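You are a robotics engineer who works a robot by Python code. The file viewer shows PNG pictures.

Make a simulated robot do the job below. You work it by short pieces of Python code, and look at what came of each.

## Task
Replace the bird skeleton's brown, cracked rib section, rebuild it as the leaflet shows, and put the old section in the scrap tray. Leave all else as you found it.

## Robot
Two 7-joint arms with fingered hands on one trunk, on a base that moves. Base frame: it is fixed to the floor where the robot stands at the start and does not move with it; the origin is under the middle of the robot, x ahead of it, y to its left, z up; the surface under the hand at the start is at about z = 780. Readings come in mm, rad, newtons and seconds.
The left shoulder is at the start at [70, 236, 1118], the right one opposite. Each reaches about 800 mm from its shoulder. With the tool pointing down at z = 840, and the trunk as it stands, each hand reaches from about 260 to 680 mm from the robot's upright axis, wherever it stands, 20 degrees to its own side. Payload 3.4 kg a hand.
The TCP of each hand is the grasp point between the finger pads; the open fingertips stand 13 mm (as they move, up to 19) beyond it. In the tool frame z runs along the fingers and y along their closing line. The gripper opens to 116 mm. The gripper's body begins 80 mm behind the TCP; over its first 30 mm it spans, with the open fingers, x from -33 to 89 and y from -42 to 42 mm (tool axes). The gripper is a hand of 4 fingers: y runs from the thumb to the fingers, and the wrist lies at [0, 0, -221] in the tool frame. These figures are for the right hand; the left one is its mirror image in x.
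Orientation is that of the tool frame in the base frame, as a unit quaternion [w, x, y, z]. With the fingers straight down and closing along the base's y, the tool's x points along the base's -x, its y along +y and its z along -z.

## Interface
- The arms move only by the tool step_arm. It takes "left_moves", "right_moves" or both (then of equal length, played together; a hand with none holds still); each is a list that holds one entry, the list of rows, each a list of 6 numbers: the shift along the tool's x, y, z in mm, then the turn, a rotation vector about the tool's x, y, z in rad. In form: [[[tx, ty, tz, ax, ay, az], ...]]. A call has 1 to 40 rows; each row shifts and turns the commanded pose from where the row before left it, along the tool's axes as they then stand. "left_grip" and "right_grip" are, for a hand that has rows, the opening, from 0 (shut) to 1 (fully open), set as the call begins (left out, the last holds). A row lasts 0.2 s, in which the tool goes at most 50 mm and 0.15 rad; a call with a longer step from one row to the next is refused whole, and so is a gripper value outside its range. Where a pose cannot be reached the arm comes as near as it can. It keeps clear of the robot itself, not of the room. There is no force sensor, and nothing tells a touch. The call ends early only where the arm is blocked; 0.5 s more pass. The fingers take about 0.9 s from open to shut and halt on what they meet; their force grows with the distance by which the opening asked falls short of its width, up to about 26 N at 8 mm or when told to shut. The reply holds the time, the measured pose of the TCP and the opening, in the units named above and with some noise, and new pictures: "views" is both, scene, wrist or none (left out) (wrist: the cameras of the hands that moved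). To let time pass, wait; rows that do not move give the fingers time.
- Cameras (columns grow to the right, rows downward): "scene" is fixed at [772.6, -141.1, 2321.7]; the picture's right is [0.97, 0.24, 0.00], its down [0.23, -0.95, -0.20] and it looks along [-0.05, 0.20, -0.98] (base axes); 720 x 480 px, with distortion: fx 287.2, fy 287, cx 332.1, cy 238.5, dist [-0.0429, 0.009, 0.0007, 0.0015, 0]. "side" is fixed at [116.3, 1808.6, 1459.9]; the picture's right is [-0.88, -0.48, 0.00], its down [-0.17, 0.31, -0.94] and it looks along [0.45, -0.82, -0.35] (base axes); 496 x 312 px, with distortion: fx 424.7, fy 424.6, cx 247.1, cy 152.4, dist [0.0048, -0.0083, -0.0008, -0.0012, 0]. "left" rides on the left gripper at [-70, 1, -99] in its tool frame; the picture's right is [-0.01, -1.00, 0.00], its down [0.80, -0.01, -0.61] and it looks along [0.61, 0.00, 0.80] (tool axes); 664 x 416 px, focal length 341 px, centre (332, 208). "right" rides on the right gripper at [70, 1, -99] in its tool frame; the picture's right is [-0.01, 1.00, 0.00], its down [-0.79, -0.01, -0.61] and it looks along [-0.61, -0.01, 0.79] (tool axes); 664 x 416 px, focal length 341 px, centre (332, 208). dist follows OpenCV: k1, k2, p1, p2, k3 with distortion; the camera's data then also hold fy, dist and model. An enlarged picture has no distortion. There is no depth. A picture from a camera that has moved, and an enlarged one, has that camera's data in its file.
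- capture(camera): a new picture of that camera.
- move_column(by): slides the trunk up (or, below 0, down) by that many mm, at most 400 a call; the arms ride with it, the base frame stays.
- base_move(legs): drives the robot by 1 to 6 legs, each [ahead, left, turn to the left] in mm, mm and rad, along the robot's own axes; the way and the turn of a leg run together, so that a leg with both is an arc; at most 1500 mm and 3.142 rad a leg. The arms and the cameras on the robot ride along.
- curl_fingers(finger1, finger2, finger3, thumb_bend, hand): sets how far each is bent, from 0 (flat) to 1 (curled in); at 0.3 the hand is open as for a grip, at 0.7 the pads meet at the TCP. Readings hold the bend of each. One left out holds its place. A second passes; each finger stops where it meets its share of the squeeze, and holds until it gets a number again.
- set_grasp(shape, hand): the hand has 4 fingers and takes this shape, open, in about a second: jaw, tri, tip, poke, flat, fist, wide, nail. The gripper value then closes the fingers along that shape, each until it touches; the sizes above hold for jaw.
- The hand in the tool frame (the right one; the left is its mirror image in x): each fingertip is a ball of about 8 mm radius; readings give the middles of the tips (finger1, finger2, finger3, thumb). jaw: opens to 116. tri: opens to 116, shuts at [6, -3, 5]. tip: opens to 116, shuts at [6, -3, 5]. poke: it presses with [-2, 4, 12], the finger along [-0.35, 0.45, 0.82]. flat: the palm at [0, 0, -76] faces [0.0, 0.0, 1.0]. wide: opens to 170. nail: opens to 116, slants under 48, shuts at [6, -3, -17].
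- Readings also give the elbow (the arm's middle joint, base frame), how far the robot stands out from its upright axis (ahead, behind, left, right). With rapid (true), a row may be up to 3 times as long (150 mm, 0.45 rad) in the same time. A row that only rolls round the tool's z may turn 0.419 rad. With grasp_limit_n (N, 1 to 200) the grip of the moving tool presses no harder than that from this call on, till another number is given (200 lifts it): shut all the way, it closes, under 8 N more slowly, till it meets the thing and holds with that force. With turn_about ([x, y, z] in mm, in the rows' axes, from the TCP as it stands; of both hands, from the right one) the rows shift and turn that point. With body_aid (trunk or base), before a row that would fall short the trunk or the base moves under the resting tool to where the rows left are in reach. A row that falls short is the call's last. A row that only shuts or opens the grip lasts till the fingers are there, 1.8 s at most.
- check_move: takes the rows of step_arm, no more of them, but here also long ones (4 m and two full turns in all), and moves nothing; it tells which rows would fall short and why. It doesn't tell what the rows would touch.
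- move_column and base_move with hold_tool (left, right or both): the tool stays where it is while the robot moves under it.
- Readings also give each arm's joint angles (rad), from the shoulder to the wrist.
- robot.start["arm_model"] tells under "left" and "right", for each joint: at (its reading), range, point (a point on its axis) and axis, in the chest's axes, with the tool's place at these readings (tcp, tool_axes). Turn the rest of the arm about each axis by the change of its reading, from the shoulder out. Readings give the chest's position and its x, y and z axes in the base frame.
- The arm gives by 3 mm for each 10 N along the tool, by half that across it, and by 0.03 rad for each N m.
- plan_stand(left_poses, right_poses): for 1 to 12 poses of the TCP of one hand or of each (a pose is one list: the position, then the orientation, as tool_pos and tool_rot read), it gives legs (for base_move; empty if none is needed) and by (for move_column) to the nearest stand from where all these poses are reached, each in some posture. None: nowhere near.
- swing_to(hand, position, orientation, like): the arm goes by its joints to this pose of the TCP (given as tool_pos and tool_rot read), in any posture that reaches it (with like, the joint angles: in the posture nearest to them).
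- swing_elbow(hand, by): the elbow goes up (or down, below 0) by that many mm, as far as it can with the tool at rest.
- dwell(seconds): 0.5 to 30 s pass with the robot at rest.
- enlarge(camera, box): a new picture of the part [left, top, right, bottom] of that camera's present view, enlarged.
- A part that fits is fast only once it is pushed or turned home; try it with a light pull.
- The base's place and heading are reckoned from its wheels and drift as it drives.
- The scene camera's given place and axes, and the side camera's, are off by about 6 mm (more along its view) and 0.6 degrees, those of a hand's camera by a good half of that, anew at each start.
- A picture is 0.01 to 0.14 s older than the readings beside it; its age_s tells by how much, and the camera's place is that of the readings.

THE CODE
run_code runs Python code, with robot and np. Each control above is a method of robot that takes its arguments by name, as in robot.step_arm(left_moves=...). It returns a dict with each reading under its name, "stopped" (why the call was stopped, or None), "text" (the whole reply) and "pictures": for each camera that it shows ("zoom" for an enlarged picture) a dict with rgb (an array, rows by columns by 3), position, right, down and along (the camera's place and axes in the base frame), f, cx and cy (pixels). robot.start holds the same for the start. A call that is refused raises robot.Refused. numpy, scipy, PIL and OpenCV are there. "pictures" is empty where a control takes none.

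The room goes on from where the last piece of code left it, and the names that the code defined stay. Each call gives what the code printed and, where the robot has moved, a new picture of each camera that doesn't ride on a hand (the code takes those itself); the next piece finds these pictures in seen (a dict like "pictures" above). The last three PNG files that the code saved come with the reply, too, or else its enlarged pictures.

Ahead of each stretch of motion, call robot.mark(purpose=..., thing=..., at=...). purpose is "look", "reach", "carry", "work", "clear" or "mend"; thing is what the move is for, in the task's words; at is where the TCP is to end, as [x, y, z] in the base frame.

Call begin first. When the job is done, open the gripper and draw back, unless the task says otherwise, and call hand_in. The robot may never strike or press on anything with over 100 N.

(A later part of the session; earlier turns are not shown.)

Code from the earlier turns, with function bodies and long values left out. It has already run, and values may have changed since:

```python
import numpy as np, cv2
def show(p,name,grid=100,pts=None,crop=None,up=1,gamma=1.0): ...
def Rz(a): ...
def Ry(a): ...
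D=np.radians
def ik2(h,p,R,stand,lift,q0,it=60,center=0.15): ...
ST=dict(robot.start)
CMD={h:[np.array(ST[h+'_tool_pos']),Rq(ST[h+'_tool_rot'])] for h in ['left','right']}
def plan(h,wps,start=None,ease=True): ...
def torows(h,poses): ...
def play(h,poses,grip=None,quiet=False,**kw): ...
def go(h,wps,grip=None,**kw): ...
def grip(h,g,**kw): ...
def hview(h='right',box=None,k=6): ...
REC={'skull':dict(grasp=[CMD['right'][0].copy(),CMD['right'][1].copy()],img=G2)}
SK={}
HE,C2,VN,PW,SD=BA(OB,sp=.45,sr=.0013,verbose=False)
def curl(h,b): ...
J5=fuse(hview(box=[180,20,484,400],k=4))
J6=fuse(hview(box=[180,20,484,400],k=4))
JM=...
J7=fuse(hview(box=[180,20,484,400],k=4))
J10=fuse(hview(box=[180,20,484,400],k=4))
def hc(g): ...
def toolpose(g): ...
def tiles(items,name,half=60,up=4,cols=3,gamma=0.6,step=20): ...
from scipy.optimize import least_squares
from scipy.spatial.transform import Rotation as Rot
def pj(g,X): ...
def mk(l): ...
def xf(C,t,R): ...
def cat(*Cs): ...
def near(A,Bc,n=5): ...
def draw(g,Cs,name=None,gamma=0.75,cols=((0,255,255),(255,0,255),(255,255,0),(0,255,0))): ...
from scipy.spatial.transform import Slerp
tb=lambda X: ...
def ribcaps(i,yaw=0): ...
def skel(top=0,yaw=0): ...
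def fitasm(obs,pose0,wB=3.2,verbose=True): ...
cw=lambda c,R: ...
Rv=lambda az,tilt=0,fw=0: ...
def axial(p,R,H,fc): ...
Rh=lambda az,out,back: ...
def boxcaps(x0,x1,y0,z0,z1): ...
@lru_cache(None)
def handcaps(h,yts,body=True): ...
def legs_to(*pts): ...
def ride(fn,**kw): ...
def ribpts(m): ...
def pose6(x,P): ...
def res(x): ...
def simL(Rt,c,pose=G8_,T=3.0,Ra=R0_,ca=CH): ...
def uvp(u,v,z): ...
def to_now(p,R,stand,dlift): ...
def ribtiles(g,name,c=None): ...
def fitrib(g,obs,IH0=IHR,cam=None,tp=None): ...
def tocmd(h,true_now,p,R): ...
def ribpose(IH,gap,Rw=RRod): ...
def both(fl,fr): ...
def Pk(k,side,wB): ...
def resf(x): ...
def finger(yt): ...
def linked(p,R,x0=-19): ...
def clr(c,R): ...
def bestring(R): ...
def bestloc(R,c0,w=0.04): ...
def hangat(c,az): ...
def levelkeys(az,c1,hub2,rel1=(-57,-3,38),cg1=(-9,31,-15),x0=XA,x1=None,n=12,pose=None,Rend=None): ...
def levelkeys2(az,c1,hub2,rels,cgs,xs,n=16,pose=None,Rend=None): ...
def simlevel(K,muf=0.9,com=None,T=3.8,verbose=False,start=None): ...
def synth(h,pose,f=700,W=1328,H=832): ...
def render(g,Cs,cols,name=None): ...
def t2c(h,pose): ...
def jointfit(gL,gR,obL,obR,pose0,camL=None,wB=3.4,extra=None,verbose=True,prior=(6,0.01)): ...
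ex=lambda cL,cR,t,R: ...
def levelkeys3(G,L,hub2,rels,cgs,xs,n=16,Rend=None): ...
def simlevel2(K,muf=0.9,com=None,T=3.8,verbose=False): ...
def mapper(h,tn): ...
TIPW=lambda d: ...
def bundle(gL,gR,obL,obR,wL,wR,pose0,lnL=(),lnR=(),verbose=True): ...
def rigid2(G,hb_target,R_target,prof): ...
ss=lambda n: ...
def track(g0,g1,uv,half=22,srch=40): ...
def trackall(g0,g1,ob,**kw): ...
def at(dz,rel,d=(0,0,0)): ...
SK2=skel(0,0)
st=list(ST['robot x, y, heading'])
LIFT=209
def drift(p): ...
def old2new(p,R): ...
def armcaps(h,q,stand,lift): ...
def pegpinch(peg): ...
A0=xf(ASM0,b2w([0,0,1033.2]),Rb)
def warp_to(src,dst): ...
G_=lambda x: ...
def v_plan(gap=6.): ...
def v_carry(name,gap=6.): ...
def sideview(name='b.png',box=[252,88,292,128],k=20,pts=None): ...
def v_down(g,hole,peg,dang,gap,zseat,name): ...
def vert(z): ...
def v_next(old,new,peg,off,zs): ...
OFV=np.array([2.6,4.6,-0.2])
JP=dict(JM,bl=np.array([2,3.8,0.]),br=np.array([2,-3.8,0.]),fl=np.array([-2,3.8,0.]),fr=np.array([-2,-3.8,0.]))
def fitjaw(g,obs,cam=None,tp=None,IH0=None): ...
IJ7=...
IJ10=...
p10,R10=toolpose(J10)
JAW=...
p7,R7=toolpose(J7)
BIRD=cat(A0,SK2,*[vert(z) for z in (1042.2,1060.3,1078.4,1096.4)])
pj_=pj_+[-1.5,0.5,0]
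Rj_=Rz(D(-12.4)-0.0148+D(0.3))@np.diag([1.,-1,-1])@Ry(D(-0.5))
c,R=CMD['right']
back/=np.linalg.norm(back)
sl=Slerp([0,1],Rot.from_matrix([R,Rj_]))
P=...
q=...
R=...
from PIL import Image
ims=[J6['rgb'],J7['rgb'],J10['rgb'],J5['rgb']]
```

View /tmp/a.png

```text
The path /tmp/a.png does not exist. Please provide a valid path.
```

```python
import os
im=np.hstack([np.array(Image.fromarray(np.clip(i,0,255).astype(np.uint8)).resize((456,570))) for i in ims])
print(im.shape, im.dtype, ims[0].dtype)
Image.fromarray(im).save('b.png')
print(os.path.getmtime('a.png'), os.path.getmtime('b.png'))
print(open('.shown').read()[:300] if os.path.isfile('.shown') else os.listdir('.shown'))
```

```text
97860930.171245
['072_1.jpg', '048_1.jpg', '078_3.png', '195_0.png', '115_1.png', '003_2.jpg', '223_0.png', '194_1.jpg', '001_0.png', '149_0.jpg', '212_0.jpg', '059_0.png', '121_0.jpg', '134_1.png', '040_0.png', '219_0.jpg', '036_0.jpg', '078_9.jpg', '031_0.png', '177_0.jpg', '067_1.png', '114_1.jpg', '135_0.png', '185_0.png', '027_1.png', '078_5.jpg', '214_0.png', '077_0.jpg', '191_1.png', '056_1.png', '033_1.jpg', '045_0.png', '048_0.png', '002_0.png', '003_2.png', '016_1.png', '123_1.png', '121_0.png', '080_0.jpg', '078_8.jpg', '221_0.png', '035_1.jpg', '078_10.jpg', '083_0.png', '071_0.png', '119_2.png', '165_1.png', '078_11.png', '085_1.png', '098_0.png', '052_0.png', '114_0.png', '046_0.jpg', '036_0.png', '226_1.jpg', '220_0.png', '093_2.png', '091_0.jpg', '136_2.jpg', '065_0.jpg', '196_0.png', '044_0.jpg', '193_0.png', '028_0.png', '030_0.png', '082_1.png', '219_1.jpg', '202_0.png', '077_1.jpg', '199_0.jpg', '009_0.jpg', '009_1.png', '165_1.jpg', '217_0.jpg', '088_8.jpg', '201_0.jpg', '147_0.jpg', '082_2.png', '208_0.jpg', '220_1.jpg', '208_2.jpg', '115_1.jpg', '167_0.jpg', '029_1.png',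 '091_1.png', '094_0.png', '217_0.png', '009_1.jpg', '187_0.jpg', '072_2.jpg', '021_0.png', '072_0.png', '134_0.png', '213_1.png', '226_0.png', '088_5.png', '053_1.png', '144_1.jpg', '214_1.png', '074_0.png', '033_0.png', '027_0.png', '091_1.jpg', '221_1.png', '115_0.png', '179_0.png', '001_2.jpg', '078_5.png', '096_0.jpg', '005_1.jpg', '015_1.jpg', '127_1.png', '127_0.jpg', '088_4.png', '210_0.png', '227_0.jpg', '139_0.png', '085_0.jpg', '023_0.jpg', '098_0.jpg', '024_0.png', '042_0.jpg', '040_0.jpg', '030_1.jpg', '003_1.jpg', '130_0.jpg', '075_1.jpg', '051_0.png', '001_1.png', '127_2.jpg', '098_1.png', '076_0.png', '125_1.png', '005_0.jpg', '032_1.png', '041_1.jpg', '199_0.png', '125_0.png', '178_0.jpg', '048_0.jpg', '028_1.jpg', '078_1.png', '004_2.png', '193_0.jpg', '089_0.jpg', '071_0.jpg', '036_1.png', '126_0.jpg', '193_1.jpg', '052_0.jpg', '082_1.jpg', '218_0.jpg', '208_1.png', '165_0.png', '154_0.jpg', '078_6.jpg', '075_0.png', '210_0.jpg', '082_2.jpg', '154_0.png', '021_0.jpg', '220_1.png', '031_1.png', '186_0.png', '066_0.png', '201_1.png', '020_0.jpg', '139_1.png', '079_1.png', '185_1.png', '213_0.png', '152_0.png', '028_0.jpg', '178_0.png', '008_2.png', '096_2.png', '049_0.jpg', '127_1.jpg', '041_1.png', '045_1.jpg', '217_1.png', '136_2.png', '134_0.jpg', '194_0.jpg', '140_1.png', '007_1.png', '042_0.png', '051_0.jpg', '119_1.jpg', '014_1.jpg', '078_11.jpg', '078_7.jpg', '054_0.jpg', '172_0.png', '039_0.jpg', '032_0.png', '170_0.jpg', '098_2.jpg', '224_1.png', '144_0.jpg', '175_1.png', '088_7.jpg', '193_2.jpg', '170_0.png', '008_0.jpg', '088_3.jpg', '088_6.png', '136_1.jpg', '067_1.jpg', '070_0.jpg', '222_1.png', '130_1.png', '096_1.png', '016_0.png', '051_1.png', '020_1.png', '175_0.png', '190_0.png', '061_0.png', '134_1.jpg', '030_0.jpg', '172_0.jpg', '188_0.png',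 '088_9.jpg', '076_0.jpg', '068_0.jpg', '084_1.jpg', '138_0.png', '006_0.jpg', '045_0.jpg', '055_1.jpg', '196_1.jpg', '051_1.jpg', '215_1.png', '028_1.png', '213_0.jpg', '138_2.jpg', '141_0.jpg', '201_0.png', '033_0.jpg', '078_1.jpg', '037_1.jpg', '050_1.jpg', '043_0.jpg', '220_0.jpg', '059_0.jpg', '004_2.jpg', '178_1.jpg', '029_0.png', '227_0.png', '078_6.png', '053_0.png', '127_2.png', '049_1.jpg', '003_0.jpg', '096_2.jpg', '075_1.png', '037_0.png', '114_1.png', '006_1.png', '164_0.png', '002_0.jpg', '088_6.jpg', '208_0.png', '033_1.png', '069_0.jpg', '165_0.jpg', '030_1.png', '037_1.png', '015_0.jpg', '141_0.png', '145_1.png', '078_4.jpg', '025_0.png', '222_0.png', '078_10.png', '031_0.jpg', '068_1.jpg', '225_0.png', '008_1.png', '196_1.png', '209_0.jpg', '071_1.jpg', '017_0.jpg', '077_0.png', '067_0.jpg', '135_2.jpg', '121_1.png', '088_9.png', '114_2.png', '146_1.png', '093_0.png', '080_1.jpg', '015_1.png', '064_0.jpg', '088_2.jpg', '175_0.jpg', '014_0.jpg', '019_1.png', '090_1.png', '098_1.jpg', '222_1.jpg', '078_2.jpg', '039_1.jpg', '190_0.jpg', '123_0.png', '096_0.png', '082_0.png', '179_0.jpg', '215_0.png', '166_0.png', '135_0.jpg', '062_0.png', '089_0.png', '078_0.jpg', '164_0.jpg', '029_1.jpg', '146_0.jpg', '084_1.png', '008_2.jpg', '153_0.png', '191_1.jpg', '055_1.png', '119_0.png', '144_0.png', '046_0.png', '196_0.jpg', '202_0.jpg', '061_0.jpg', '080_1.png', '218_0.png', '185_0.jpg', '194_1.png', '005_1.png', '015_0.png', '119_1.png', '123_1.jpg', '035_0.png', '042_1.jpg', '004_0.jpg', '008_1.jpg', '185_1.jpg', '088_2.png', '224_2.png', '088_10.jpg', '050_0.png', '007_1.jpg', '225_0.jpg', '043_0.png', '044_0.png', '019_1.jpg', '226_1.png', '088_8.png', '078_3.jpg', '084_0.jpg', '141_1.png', '091_2.png', '016_0.jpg', '042_1.png', '221_0.jpg', '115_0.jpg', '189_0.jpg',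 '194_0.png', '059_1.jpg', '114_0.jpg', '016_1.jpg', '126_1.png', '169_1.png', '078_4.png', '083_1.jpg', '208_1.jpg', '218_1.jpg', '147_1.jpg', '187_0.png', '069_0.png', '006_2.png', '138_2.png', '055_0.png', '054_0.png', '056_0.jpg', '146_0.png', '054_1.jpg', '017_0.png', '038_0.jpg', '078_7.png', '144_1.png', '001_1.jpg', '222_0.jpg', '126_0.png', '138_1.png', '025_0.jpg', '068_0.png', '136_1.png', '090_0.png', '037_0.jpg', '027_1.jpg', '007_0.png', '127_0.png', '209_0.png', '153_0.jpg', '212_0.png', '066_0.jpg', '053_1.jpg', '216_0.jpg', '214_0.jpg', '056_0.png', '167_1.png', '020_0.png', '057_0.jpg', '072_2.png', '040_1.jpg', '123_0.jpg', '007_0.jpg', '126_1.jpg', '130_0.png', '149_1.png', '070_0.png', '062_0.jpg', '085_0.png', '084_0.png', '020_1.jpg', '093_1.jpg', '006_1.jpg', '119_2.jpg', '191_0.jpg', '178_1.png', '169_1.jpg', '059_1.png', '019_0.jpg', '135_2.png', '083_2.png', '065_0.png', '035_0.jpg', '067_0.png', '003_1.png', '218_1.png', '093_2.jpg', '216_0.png', '083_2.jpg', '093_1.png', '149_0.png', '057_0.png', '029_0.jpg', '088_1.png', '202_1.jpg', '078_8.png', '088_0.jpg', '175_1.jpg', '215_1.jpg', '060_1.png', '004_1.png', '006_2.jpg', '211_0.png', '004_1.jpg', '032_0.jpg', '031_1.jpg', '090_2.png', '146_1.jpg', '074_0.jpg', '061_1.jpg', '114_2.jpg', '079_0.jpg', '014_0.png', '224_0.png', '152_1.jpg', '085_1.jpg', '063_0.png', '093_0.jpg', '023_0.png', '079_0.png', '169_0.jpg', '055_0.jpg', '140_0.png', '217_1.jpg', '211_1.png', '136_0.jpg', '135_1.jpg', '088_7.png', '139_1.jpg', '226_0.jpg', '223_0.jpg', '019_0.png', '189_0.png', '004_0.png', '130_1.jpg', '094_0.jpg', '193_1.png', '186_0.jpg', '045_1.png', '063_0.jpg', '201_1.jpg', '050_0.jpg', '048_1.png', '032_1.jpg', '174_1.jpg', '088_1.jpg', '219_1.png', '040_1.png', '014_1.png', '021_1.jpg', '005_0.png',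 '141_2.png', '060_0.png', '224_1.jpg', '188_0.jpg', '001_0.jpg', '215_0.jpg', '053_0.jpg', '072_0.jpg', '224_0.jpg', '166_0.jpg', '177_0.png', '140_0.jpg', '060_0.jpg', '187_1.png', '153_1.png', '041_0.png', '090_0.jpg', '152_0.jpg', '088_5.jpg', '006_0.png', '096_1.jpg', '221_1.jpg', '027_0.jpg', '064_0.png', '083_1.png', '009_0.png', '049_0.png', '211_1.jpg', '145_0.jpg', '049_1.png', '191_0.png', '139_0.jpg', '224_2.jpg', '169_0.png', '152_1.png', '070_1.png', '208_2.png', '147_1.png', '138_0.jpg', '075_0.jpg', '193_2.png', '145_1.jpg', '090_1.jpg', '038_0.png', '167_1.jpg', '072_1.png', '135_1.png', '036_1.jpg', '008_0.png', '088_11.jpg', '174_0.jpg', '136_0.png', '060_1.jpg', '078_2.png', '145_0.png', '088_11.png', '153_1.jpg', '088_3.png', '147_2.jpg', '125_0.jpg', '197_0.png', '195_0.jpg', '088_0.png', '021_1.png', '219_0.png', '001_2.png', '197_0.jpg', '050_1.png', '088_10.png', '082_0.jpg', '077_1.png', '078_9.png', '035_1.png', '147_0.png', '054_1.png', '138_1.jpg', '024_0.jpg', '041_0.jpg', '121_1.jpg', '070_1.jpg', '039_1.png', '078_0.png', '098_2.png', '147_2.png', '149_1.jpg', '068_1.png', '056_1.jpg', '214_1.jpg', '039_0.png', '080_0.png', '003_0.png', '211_0.jpg', '083_0.jpg', '090_2.jpg', '071_1.png', '174_1.png', '174_0.png', '091_0.png', '061_1.png', '167_0.png', '187_1.jpg', '140_1.jpg', '119_0.jpg', '213_1.jpg', '091_2.jpg', '125_1.jpg', '079_1.jpg', '141_1.jpg', '202_1.png', '088_4.jpg', '141_2.jpg']
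at 323 s; pictures: b.png
```

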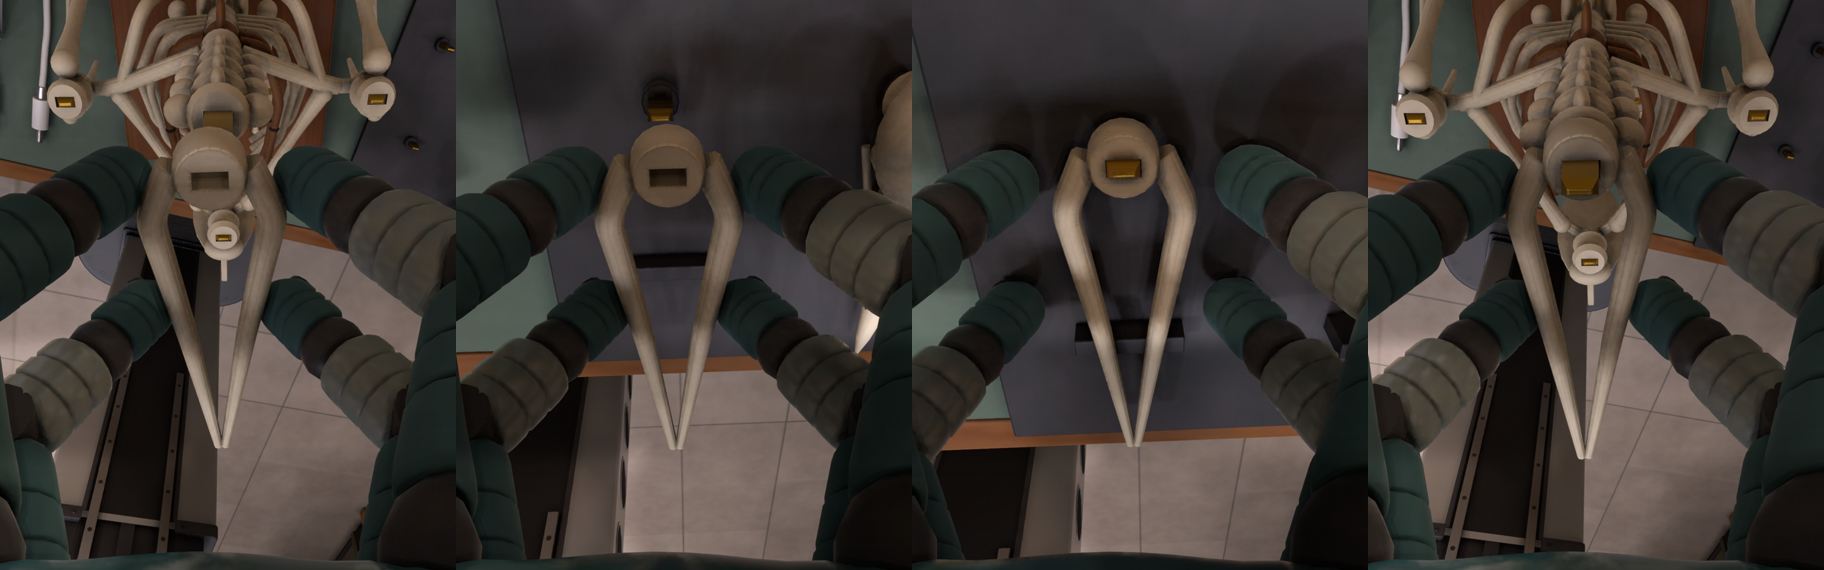

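```python
robot.mark(purpose='clear',thing='top neck vertebra',at=[float(x) for x in P[2][0]])
grip('right',0.33,quiet=True)
robot.mark(purpose='reach',thing='jaw',at=[float(x) for x in pj_])
r=play('right',P,grasp_limit_n=200)
JA=hview('right',box=[180,20,484,400],k=4)
show(JA,'a.png')
print(ST['right_joint angles'],ST['right_fingertips'])
```

```text
right t 328.8 pos [587.1 400.8 823. ] off [ 2.46 -2.44 -1.11] rot(mrad) [ 4.67 -3.21 -2.64] gap 37.8 q [1.243, 0.632, -2.073, 1.66, 1.178, -0.927, 2.796]
[1.243, 0.632, -2.073, 1.66, 1.178, -0.927, 2.796] [[18.9, 26.7, 5.0], [-19.1, 27.4, 4.6], [-18.7, -26.8, 5.0], [18.9, -26.3, 4.9]]
at 329 s; pictures: scene, side, a.png
```

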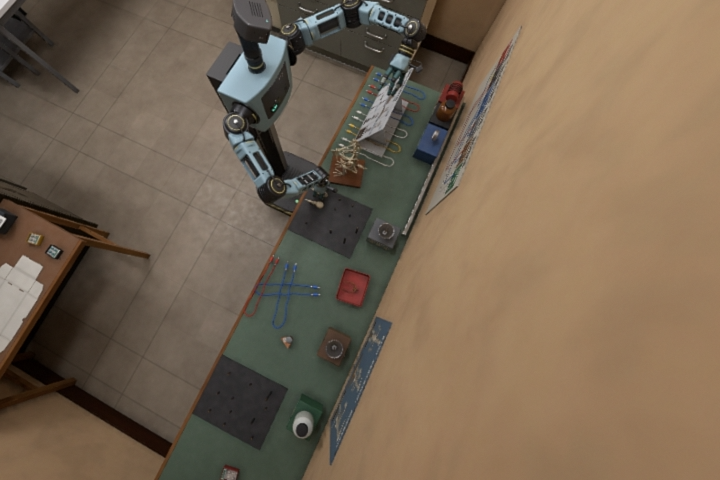

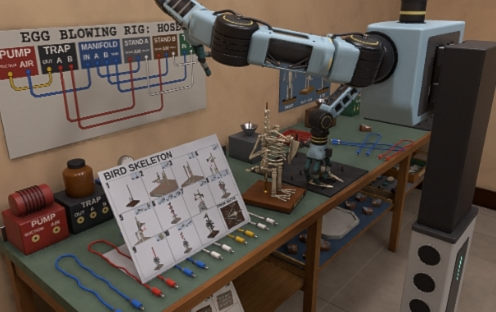

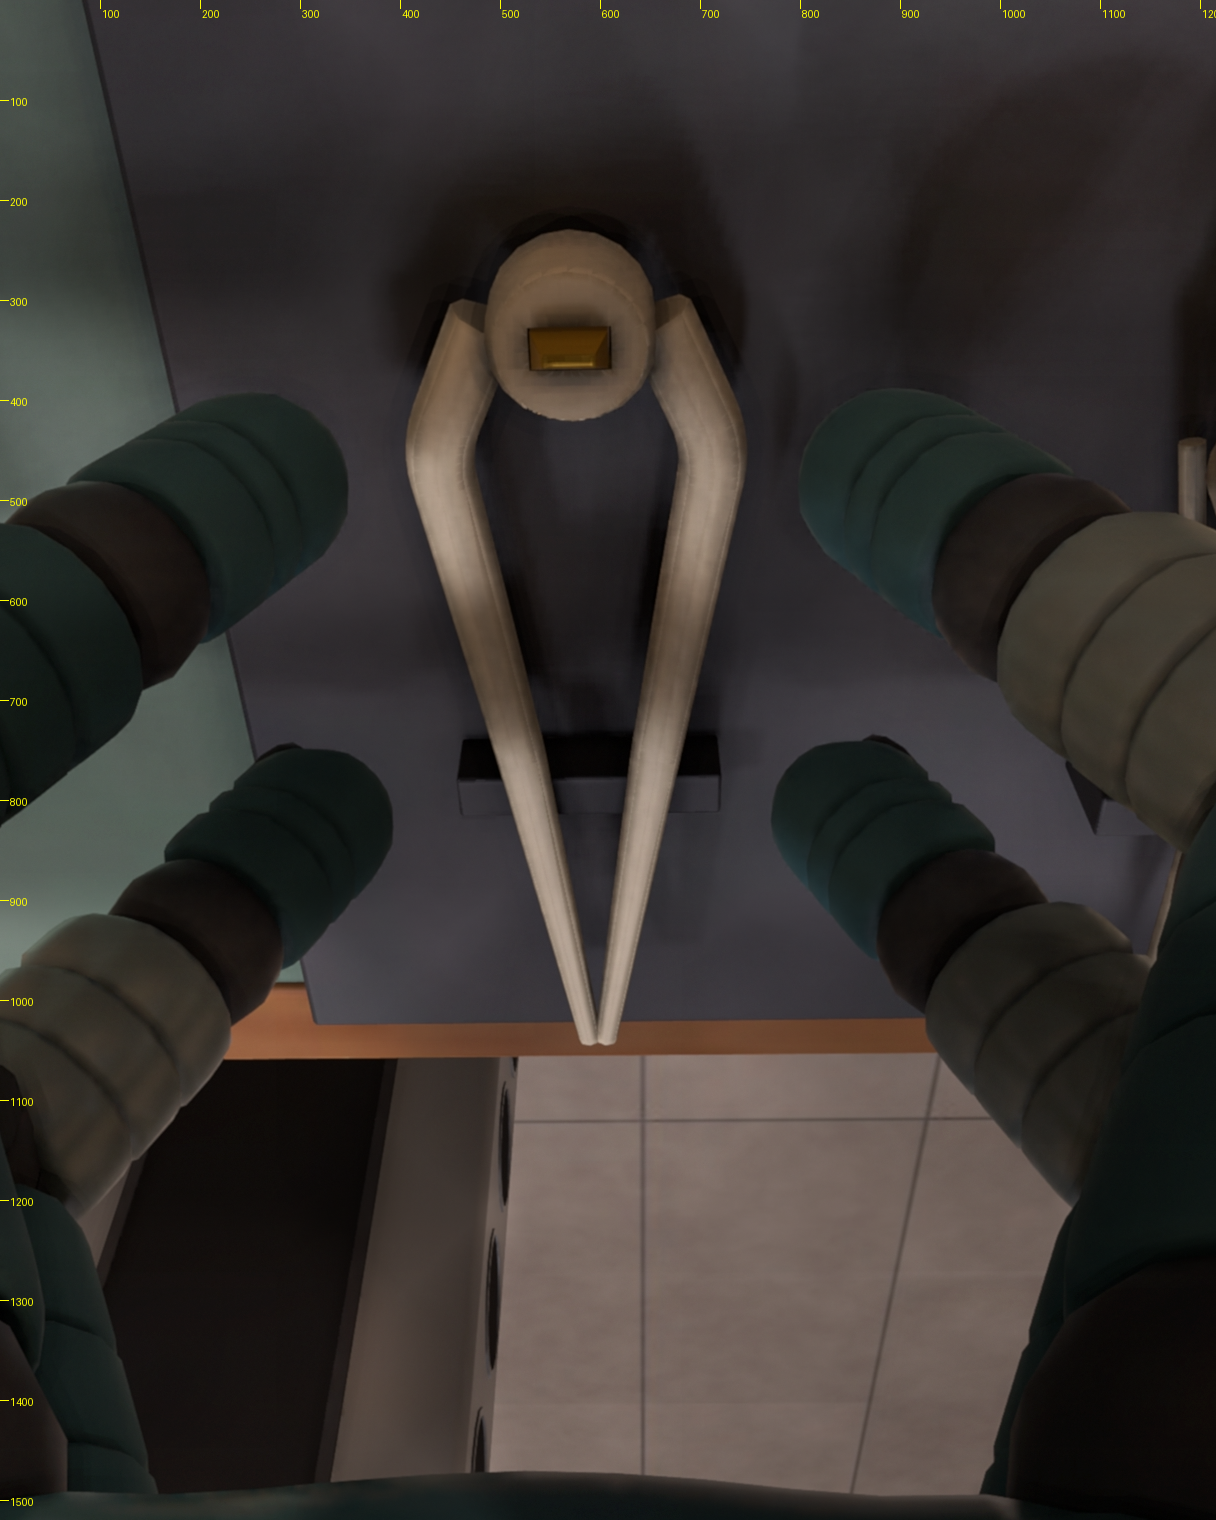

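```python
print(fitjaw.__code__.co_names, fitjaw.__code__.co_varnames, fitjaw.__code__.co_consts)
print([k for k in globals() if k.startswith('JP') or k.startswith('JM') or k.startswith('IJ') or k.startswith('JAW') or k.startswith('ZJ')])
print(IJ7)
print(JA.keys())
for k in ['tp','cp','fp','position']: print(k,JA.get(k))
```

```text
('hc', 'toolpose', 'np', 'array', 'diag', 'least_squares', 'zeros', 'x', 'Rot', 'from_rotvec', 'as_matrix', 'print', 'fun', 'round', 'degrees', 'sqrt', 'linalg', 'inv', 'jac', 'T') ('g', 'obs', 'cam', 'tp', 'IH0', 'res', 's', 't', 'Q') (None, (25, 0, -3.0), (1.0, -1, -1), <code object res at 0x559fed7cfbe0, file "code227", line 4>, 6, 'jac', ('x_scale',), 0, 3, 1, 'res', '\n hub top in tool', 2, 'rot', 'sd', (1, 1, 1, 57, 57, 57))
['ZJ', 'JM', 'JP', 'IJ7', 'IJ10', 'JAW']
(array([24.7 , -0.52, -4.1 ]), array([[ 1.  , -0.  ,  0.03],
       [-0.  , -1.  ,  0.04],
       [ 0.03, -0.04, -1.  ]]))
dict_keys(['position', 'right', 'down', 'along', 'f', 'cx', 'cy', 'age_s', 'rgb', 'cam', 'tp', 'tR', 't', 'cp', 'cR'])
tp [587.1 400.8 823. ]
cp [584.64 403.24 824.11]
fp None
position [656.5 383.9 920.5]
at 329 s; pictures: none, as the robot has not moved
```

```python
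print(JP); print(IJ10)
tiles([(JA,569,348),(JA,598,1040),(JA,465,305),(JA,680,300)],'a.png',half=60,up=4,cols=4) if False else None
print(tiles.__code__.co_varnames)
show(JA,'a.png',grid=20,crop=[400,220,760,440],up=4,gamma=0.7)
for k,v in JP.items():
    print(k, pj(J7, toolpose(J7)[0]+toolpose(J7)[1]@(IJ7[0]+IJ7[1]@np.array(v))))
```

```text
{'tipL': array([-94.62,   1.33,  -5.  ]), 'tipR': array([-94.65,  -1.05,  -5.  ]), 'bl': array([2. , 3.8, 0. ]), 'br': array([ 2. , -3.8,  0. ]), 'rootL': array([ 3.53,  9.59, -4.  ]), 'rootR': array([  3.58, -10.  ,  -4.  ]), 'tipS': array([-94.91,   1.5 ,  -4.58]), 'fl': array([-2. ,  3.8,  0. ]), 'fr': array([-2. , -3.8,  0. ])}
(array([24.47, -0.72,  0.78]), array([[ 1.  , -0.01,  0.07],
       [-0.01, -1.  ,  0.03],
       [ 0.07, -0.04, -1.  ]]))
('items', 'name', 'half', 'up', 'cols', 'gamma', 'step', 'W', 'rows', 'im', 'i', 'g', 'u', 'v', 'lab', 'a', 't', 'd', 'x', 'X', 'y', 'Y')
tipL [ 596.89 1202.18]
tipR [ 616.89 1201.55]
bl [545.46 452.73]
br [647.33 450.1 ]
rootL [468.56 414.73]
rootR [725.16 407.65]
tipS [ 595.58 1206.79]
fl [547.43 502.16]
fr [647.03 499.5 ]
at 329 s; pictures: a.png
```

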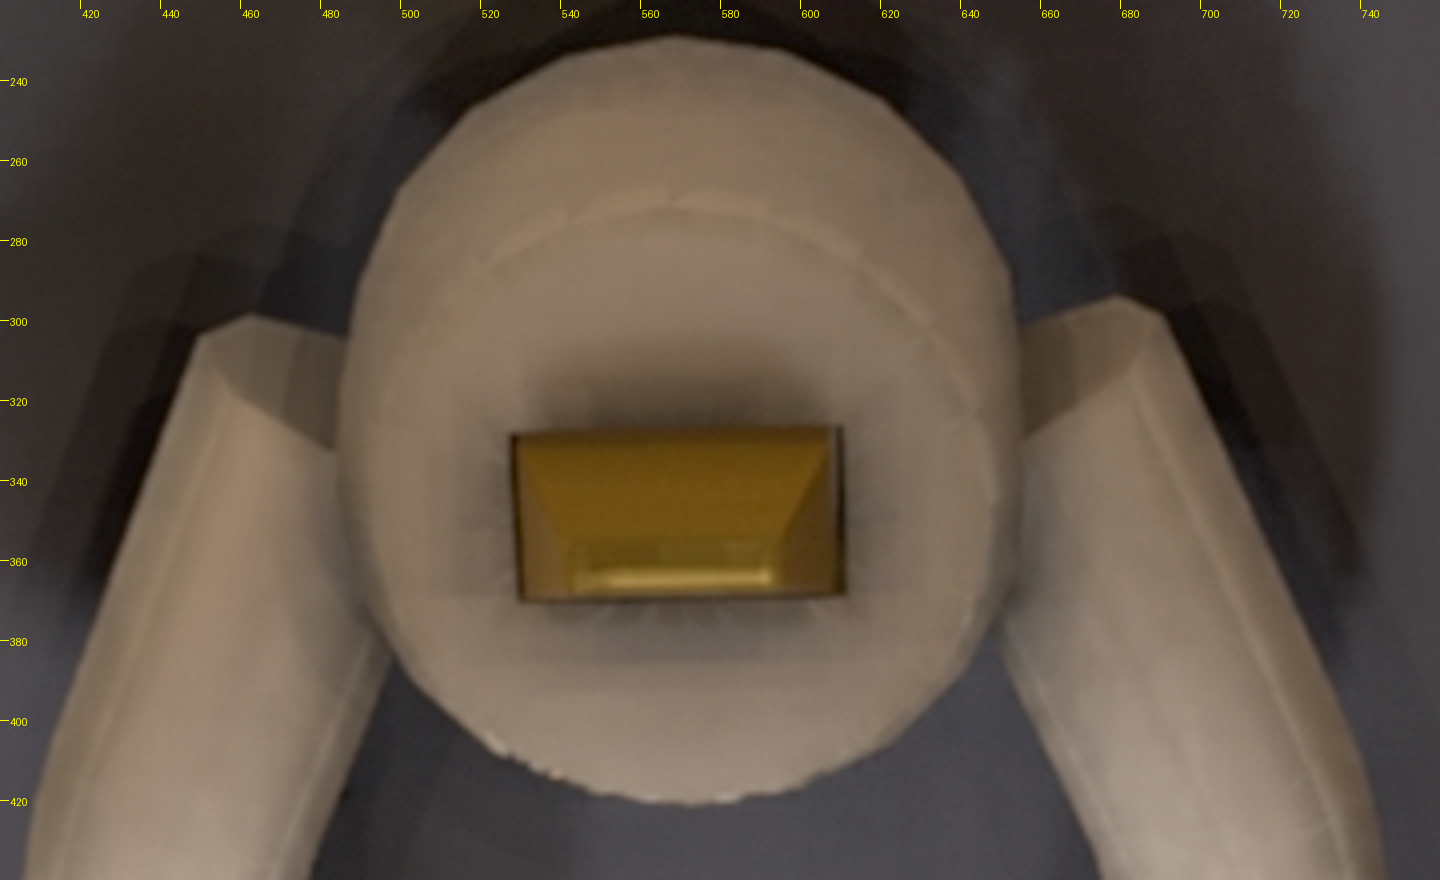

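```python
c7=hc(J7); t7=toolpose(J7)
for k,v in JP.items():
    print(k, pj(c7, t7[0]+t7[1]@(IJ7[0]+IJ7[1]@np.array(v))))
obs=dict(bl=(527.3,328),br=(610.8,326.3),fl=(529.6,370.6),fr=(611.7,368.7),tipL=(589,1040),tipR=(607,1040),rootL=(462,299),rootR=(679.5,294))
IJA=fitjaw(JA,obs)
print(IJA)
tA=toolpose(JA); print(tA)
print('hub top world',tA[0]+tA[1]@IJA[0]); print(PW['P1'])
```

```text
tipL [ 577.58 1196.54]
tipR [ 597.43 1195.83]
bl [514.22 450.74]
br [614.66 447.88]
rootL [438.85 413.68]
rootR [691.87 406.03]
tipS [ 576.27 1201.12]
fl [516.91 499.59]
fr [615.15 496.7 ]
res [-0.5 -0.4  0.2 -0.9 -0.2  0.8  0.3  0.7 -0.  -0.  -0.1 -0.1  1.7  0.2 -0.9 -0.3 -0. ] 
 hub top in tool [24.96 -0.65 21.33] rot [-0.05 -2.69 -0.78] sd [0.29 0.04 0.77 0.73 0.34 0.11]
(array([24.96, -0.65, 21.33]), array([[ 1.  , -0.01,  0.05],
       [-0.01, -1.  , -0.  ],
       [ 0.05,  0.  , -1.  ]]))
(array([586.21, 401.97, 823.32]), array([[ 0.97, -0.23, -0.01],
       [-0.23, -0.97,  0.01],
       [-0.01, -0.  , -1.  ]]))
hub top world [610.51 397.06 801.78]
[613.81 404.18 807.19]
at 329 s; pictures: none, as the robot has not moved
```

```python
p0,R0=CMD['right']
Rn=R0@Rot.from_rotvec([0,0,-0.012]).as_matrix()
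pn=p0+R0@np.array([0.2,0.15,23.7])
robot.mark(purpose='reach',thing='jaw',at=[float(x) for x in pn])
r=go('right',[(pn,Rn,7)])
JB=hview('right',box=[180,20,484,400],k=4)
show(JB,'a.png')
```

```text
right t 330.0 pos [586.5 402.2 802.4] off [ 1.9  -0.9   1.99] rot(mrad) [ 4.62 -3.17 -6.47] gap 38.5 q [1.187, 0.59, -2.07, 1.576, 1.164, -0.892, 2.773]
at 330 s; pictures: scene, side, a.png
```

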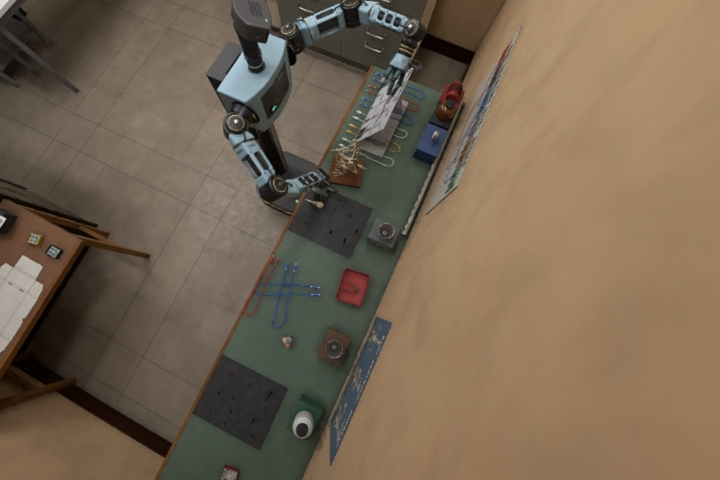

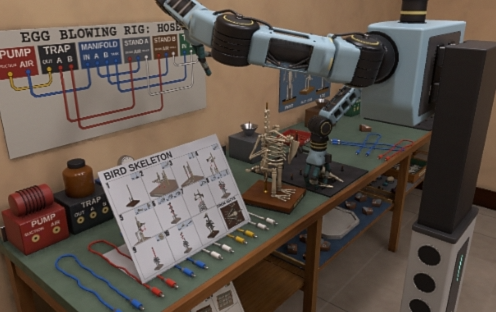

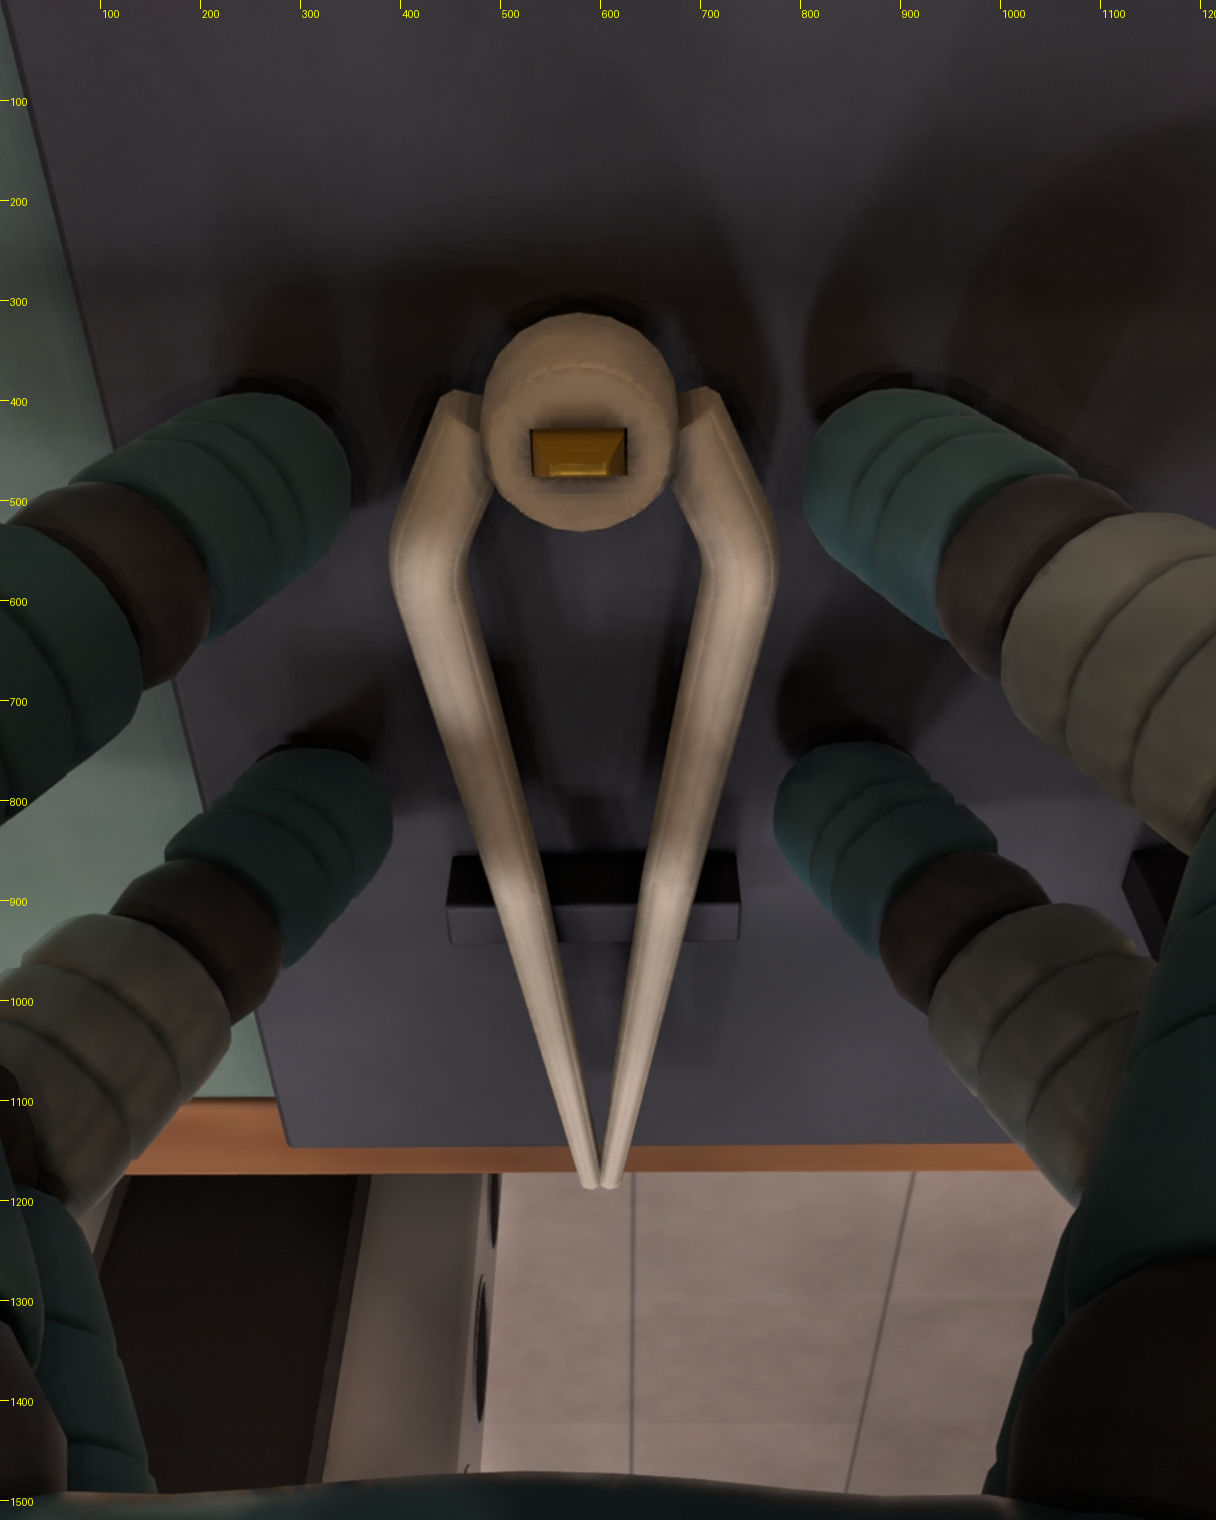

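```python
obs=dict(bl=(530,429),br=(627,427.3),fl=(532.5,476.8),fr=(627.3,475),tipL=(591,1185),tipR=(611,1185),rootL=(455,389.5),rootR=(707,386))
IJB=fitjaw(JB,obs)
tB=toolpose(JB); print(tB, JB['tp'], JB['cp'])
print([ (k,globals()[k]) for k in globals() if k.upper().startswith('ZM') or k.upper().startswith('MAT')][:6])
print(JM)
show(JB,'a.png',grid=20,crop=[400,300,760,540],up=4,gamma=0.7)
```

```text
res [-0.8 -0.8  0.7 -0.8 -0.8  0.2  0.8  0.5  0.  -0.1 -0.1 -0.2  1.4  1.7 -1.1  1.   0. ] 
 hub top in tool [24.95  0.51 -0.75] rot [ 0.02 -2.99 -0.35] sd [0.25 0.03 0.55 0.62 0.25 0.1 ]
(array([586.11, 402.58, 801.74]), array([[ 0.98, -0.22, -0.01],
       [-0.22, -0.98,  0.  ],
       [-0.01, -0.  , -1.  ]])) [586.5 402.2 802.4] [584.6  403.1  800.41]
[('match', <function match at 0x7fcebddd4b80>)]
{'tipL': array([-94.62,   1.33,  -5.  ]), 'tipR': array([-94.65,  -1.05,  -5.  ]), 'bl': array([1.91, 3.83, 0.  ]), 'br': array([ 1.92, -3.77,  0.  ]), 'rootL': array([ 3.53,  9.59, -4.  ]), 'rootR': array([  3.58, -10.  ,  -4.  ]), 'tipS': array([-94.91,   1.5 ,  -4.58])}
at 330 s; pictures: a.png
```

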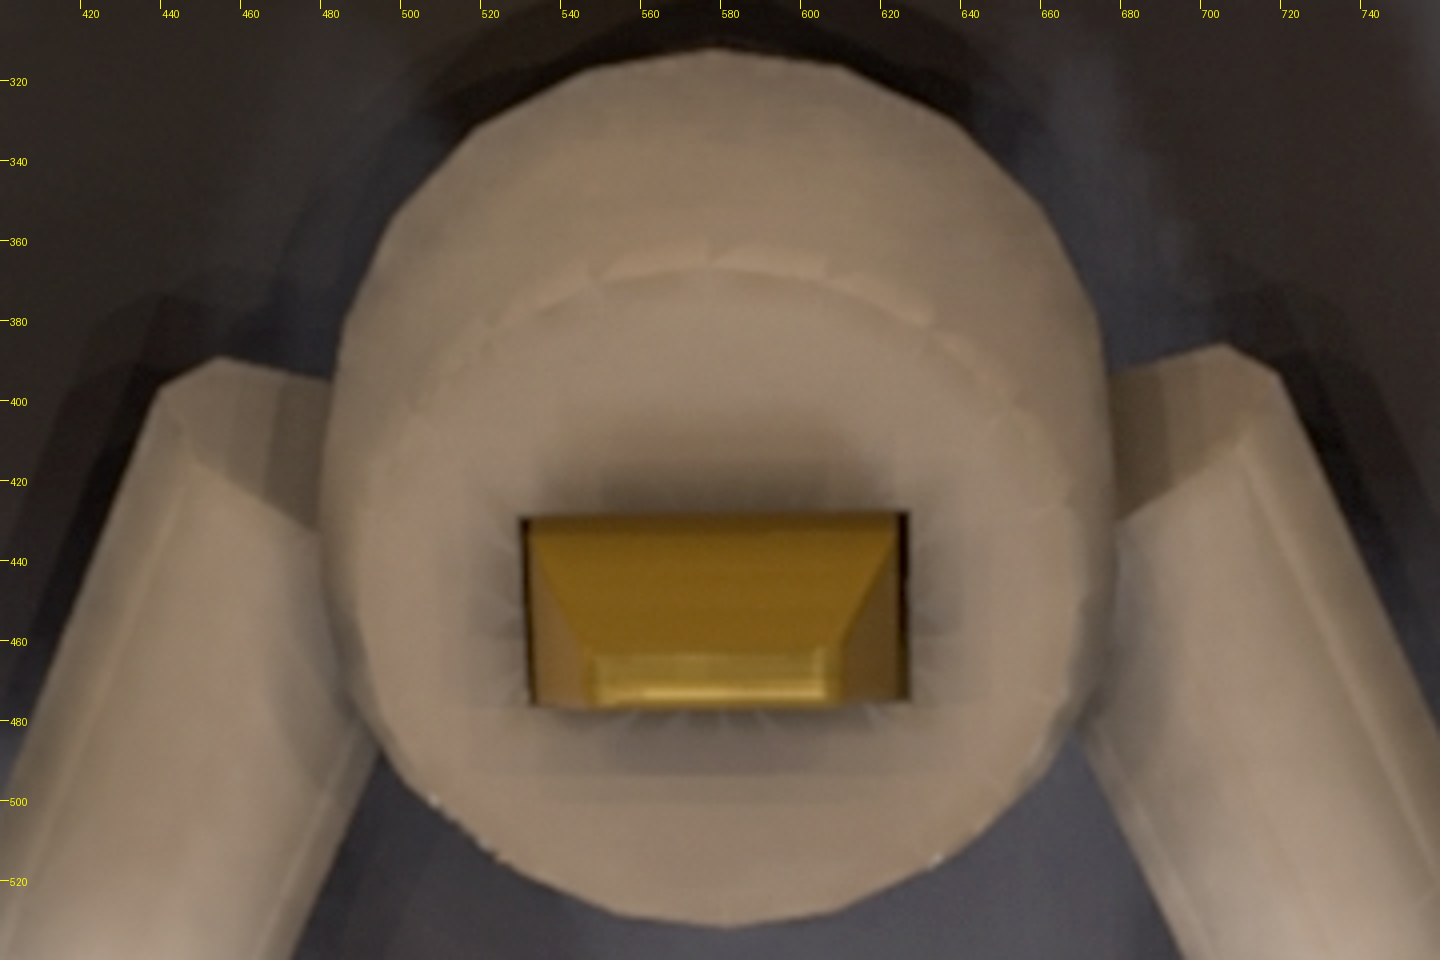

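```python
p0,R0=CMD['right']
pn=p0+R0@np.array([0.2,1.0,2.2])
robot.mark(purpose='reach',thing='jaw',at=[float(x) for x in pn])
r=play('right',[(pn,R0)])
r=curl('right',[.617,.637,.627,.611])
JC=hview('right',box=[180,20,484,400],k=4)
show(JC,'a.png')
print(ST['right_fingertips'],ST['right_bend'])
```

```text
right t 330.6 pos [586.4 401.8 802.1] off [ 1.84 -0.28  3.89] rot(mrad) [ 2.63 -2.96 -6.46] gap 39.2 q [1.187, 0.592, -2.07, 1.576, 1.162, -0.892, 2.773]
331.5 [[19.2, 23.1, 4.7], [-19.0, 19.9, 4.7], [-19.0, -18.3, 4.8], [18.4, -22.3, 5.3]] [0.6, 0.61, 0.63, 0.62] 29.3
[[19.2, 23.1, 4.7], [-19.0, 19.9, 4.7], [-19.0, -18.3, 4.8], [18.4, -22.3, 5.3]] [0.6, 0.61, 0.63, 0.62]
at 332 s; pictures: scene, side, a.png
```

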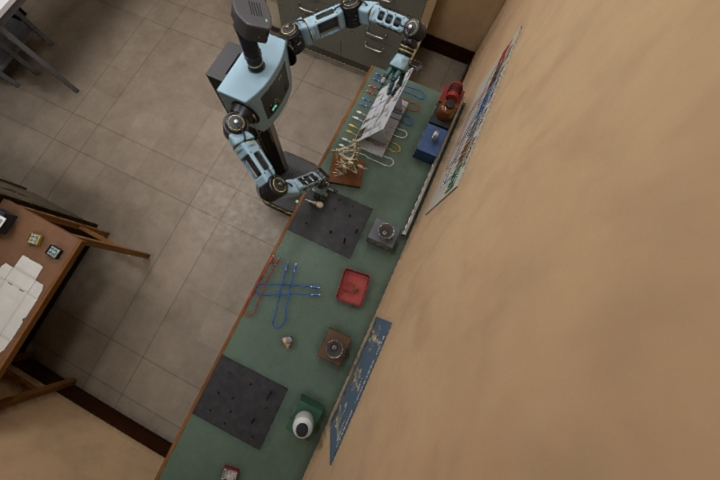

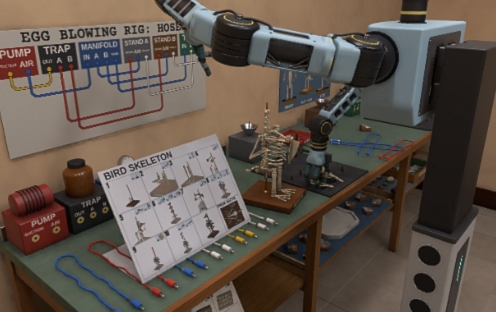

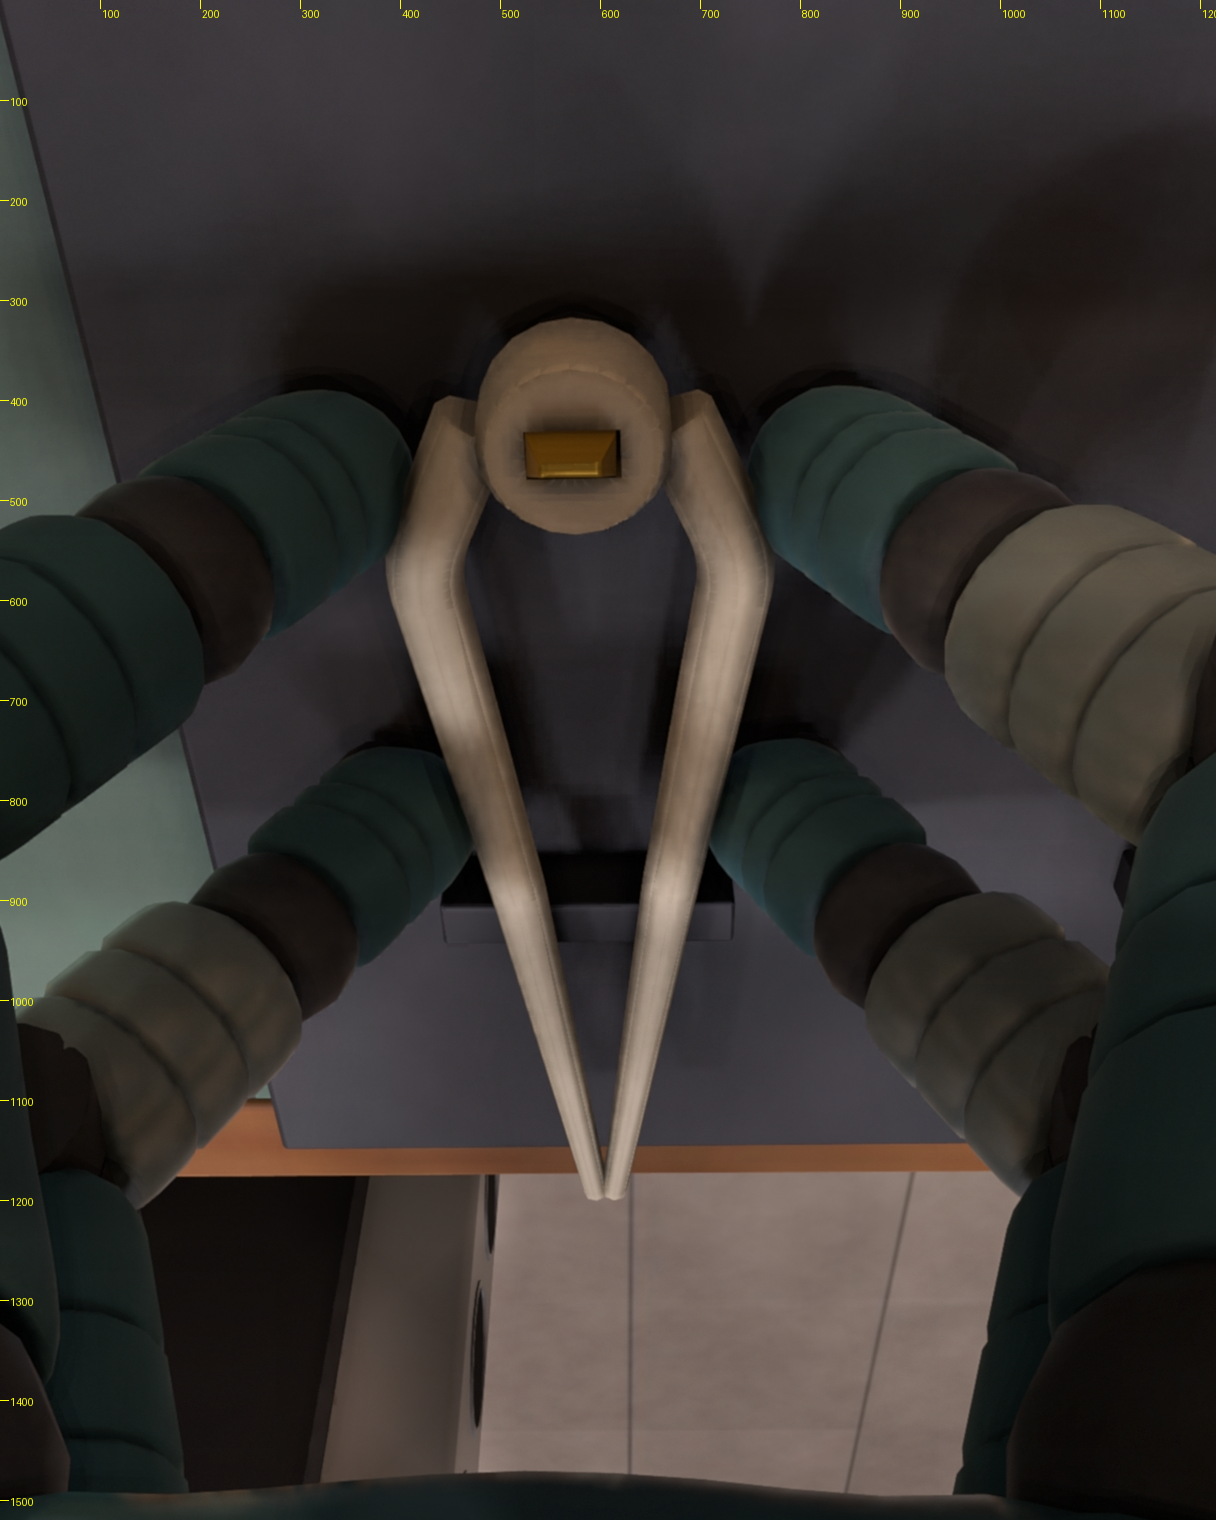

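```python
p0,R0=CMD['right']
robot.mark(purpose='carry',thing='jaw',at=[float(x) for x in p0+[0,0,10]])
r=play('right',[(p0+[0,0,3],R0),(p0+[0,0,6.5],R0),(p0+[0,0,10],R0)])
JD=hview('right',box=[180,20,484,400],k=4)
show(JD,'a.png')
print(ST['right_fingertips'],ST['right_bend'])
```

```text
right t 332.7 pos [586.9 400.2 807.4] off [ 2.34 -1.88 -0.81] rot(mrad) [ 6.83 -1.4  -6.48] gap 29.3 q [1.199, 0.609, -2.065, 1.604, 1.164, -0.906, 2.775]
[[18.9, 21.4, 7.3], [-19.0, 20.7, 6.2], [-19.0, -17.6, 4.9], [19.1, -24.2, 6.2]] [0.61, 0.6, 0.63, 0.6]
at 333 s; pictures: scene, side, a.png
```

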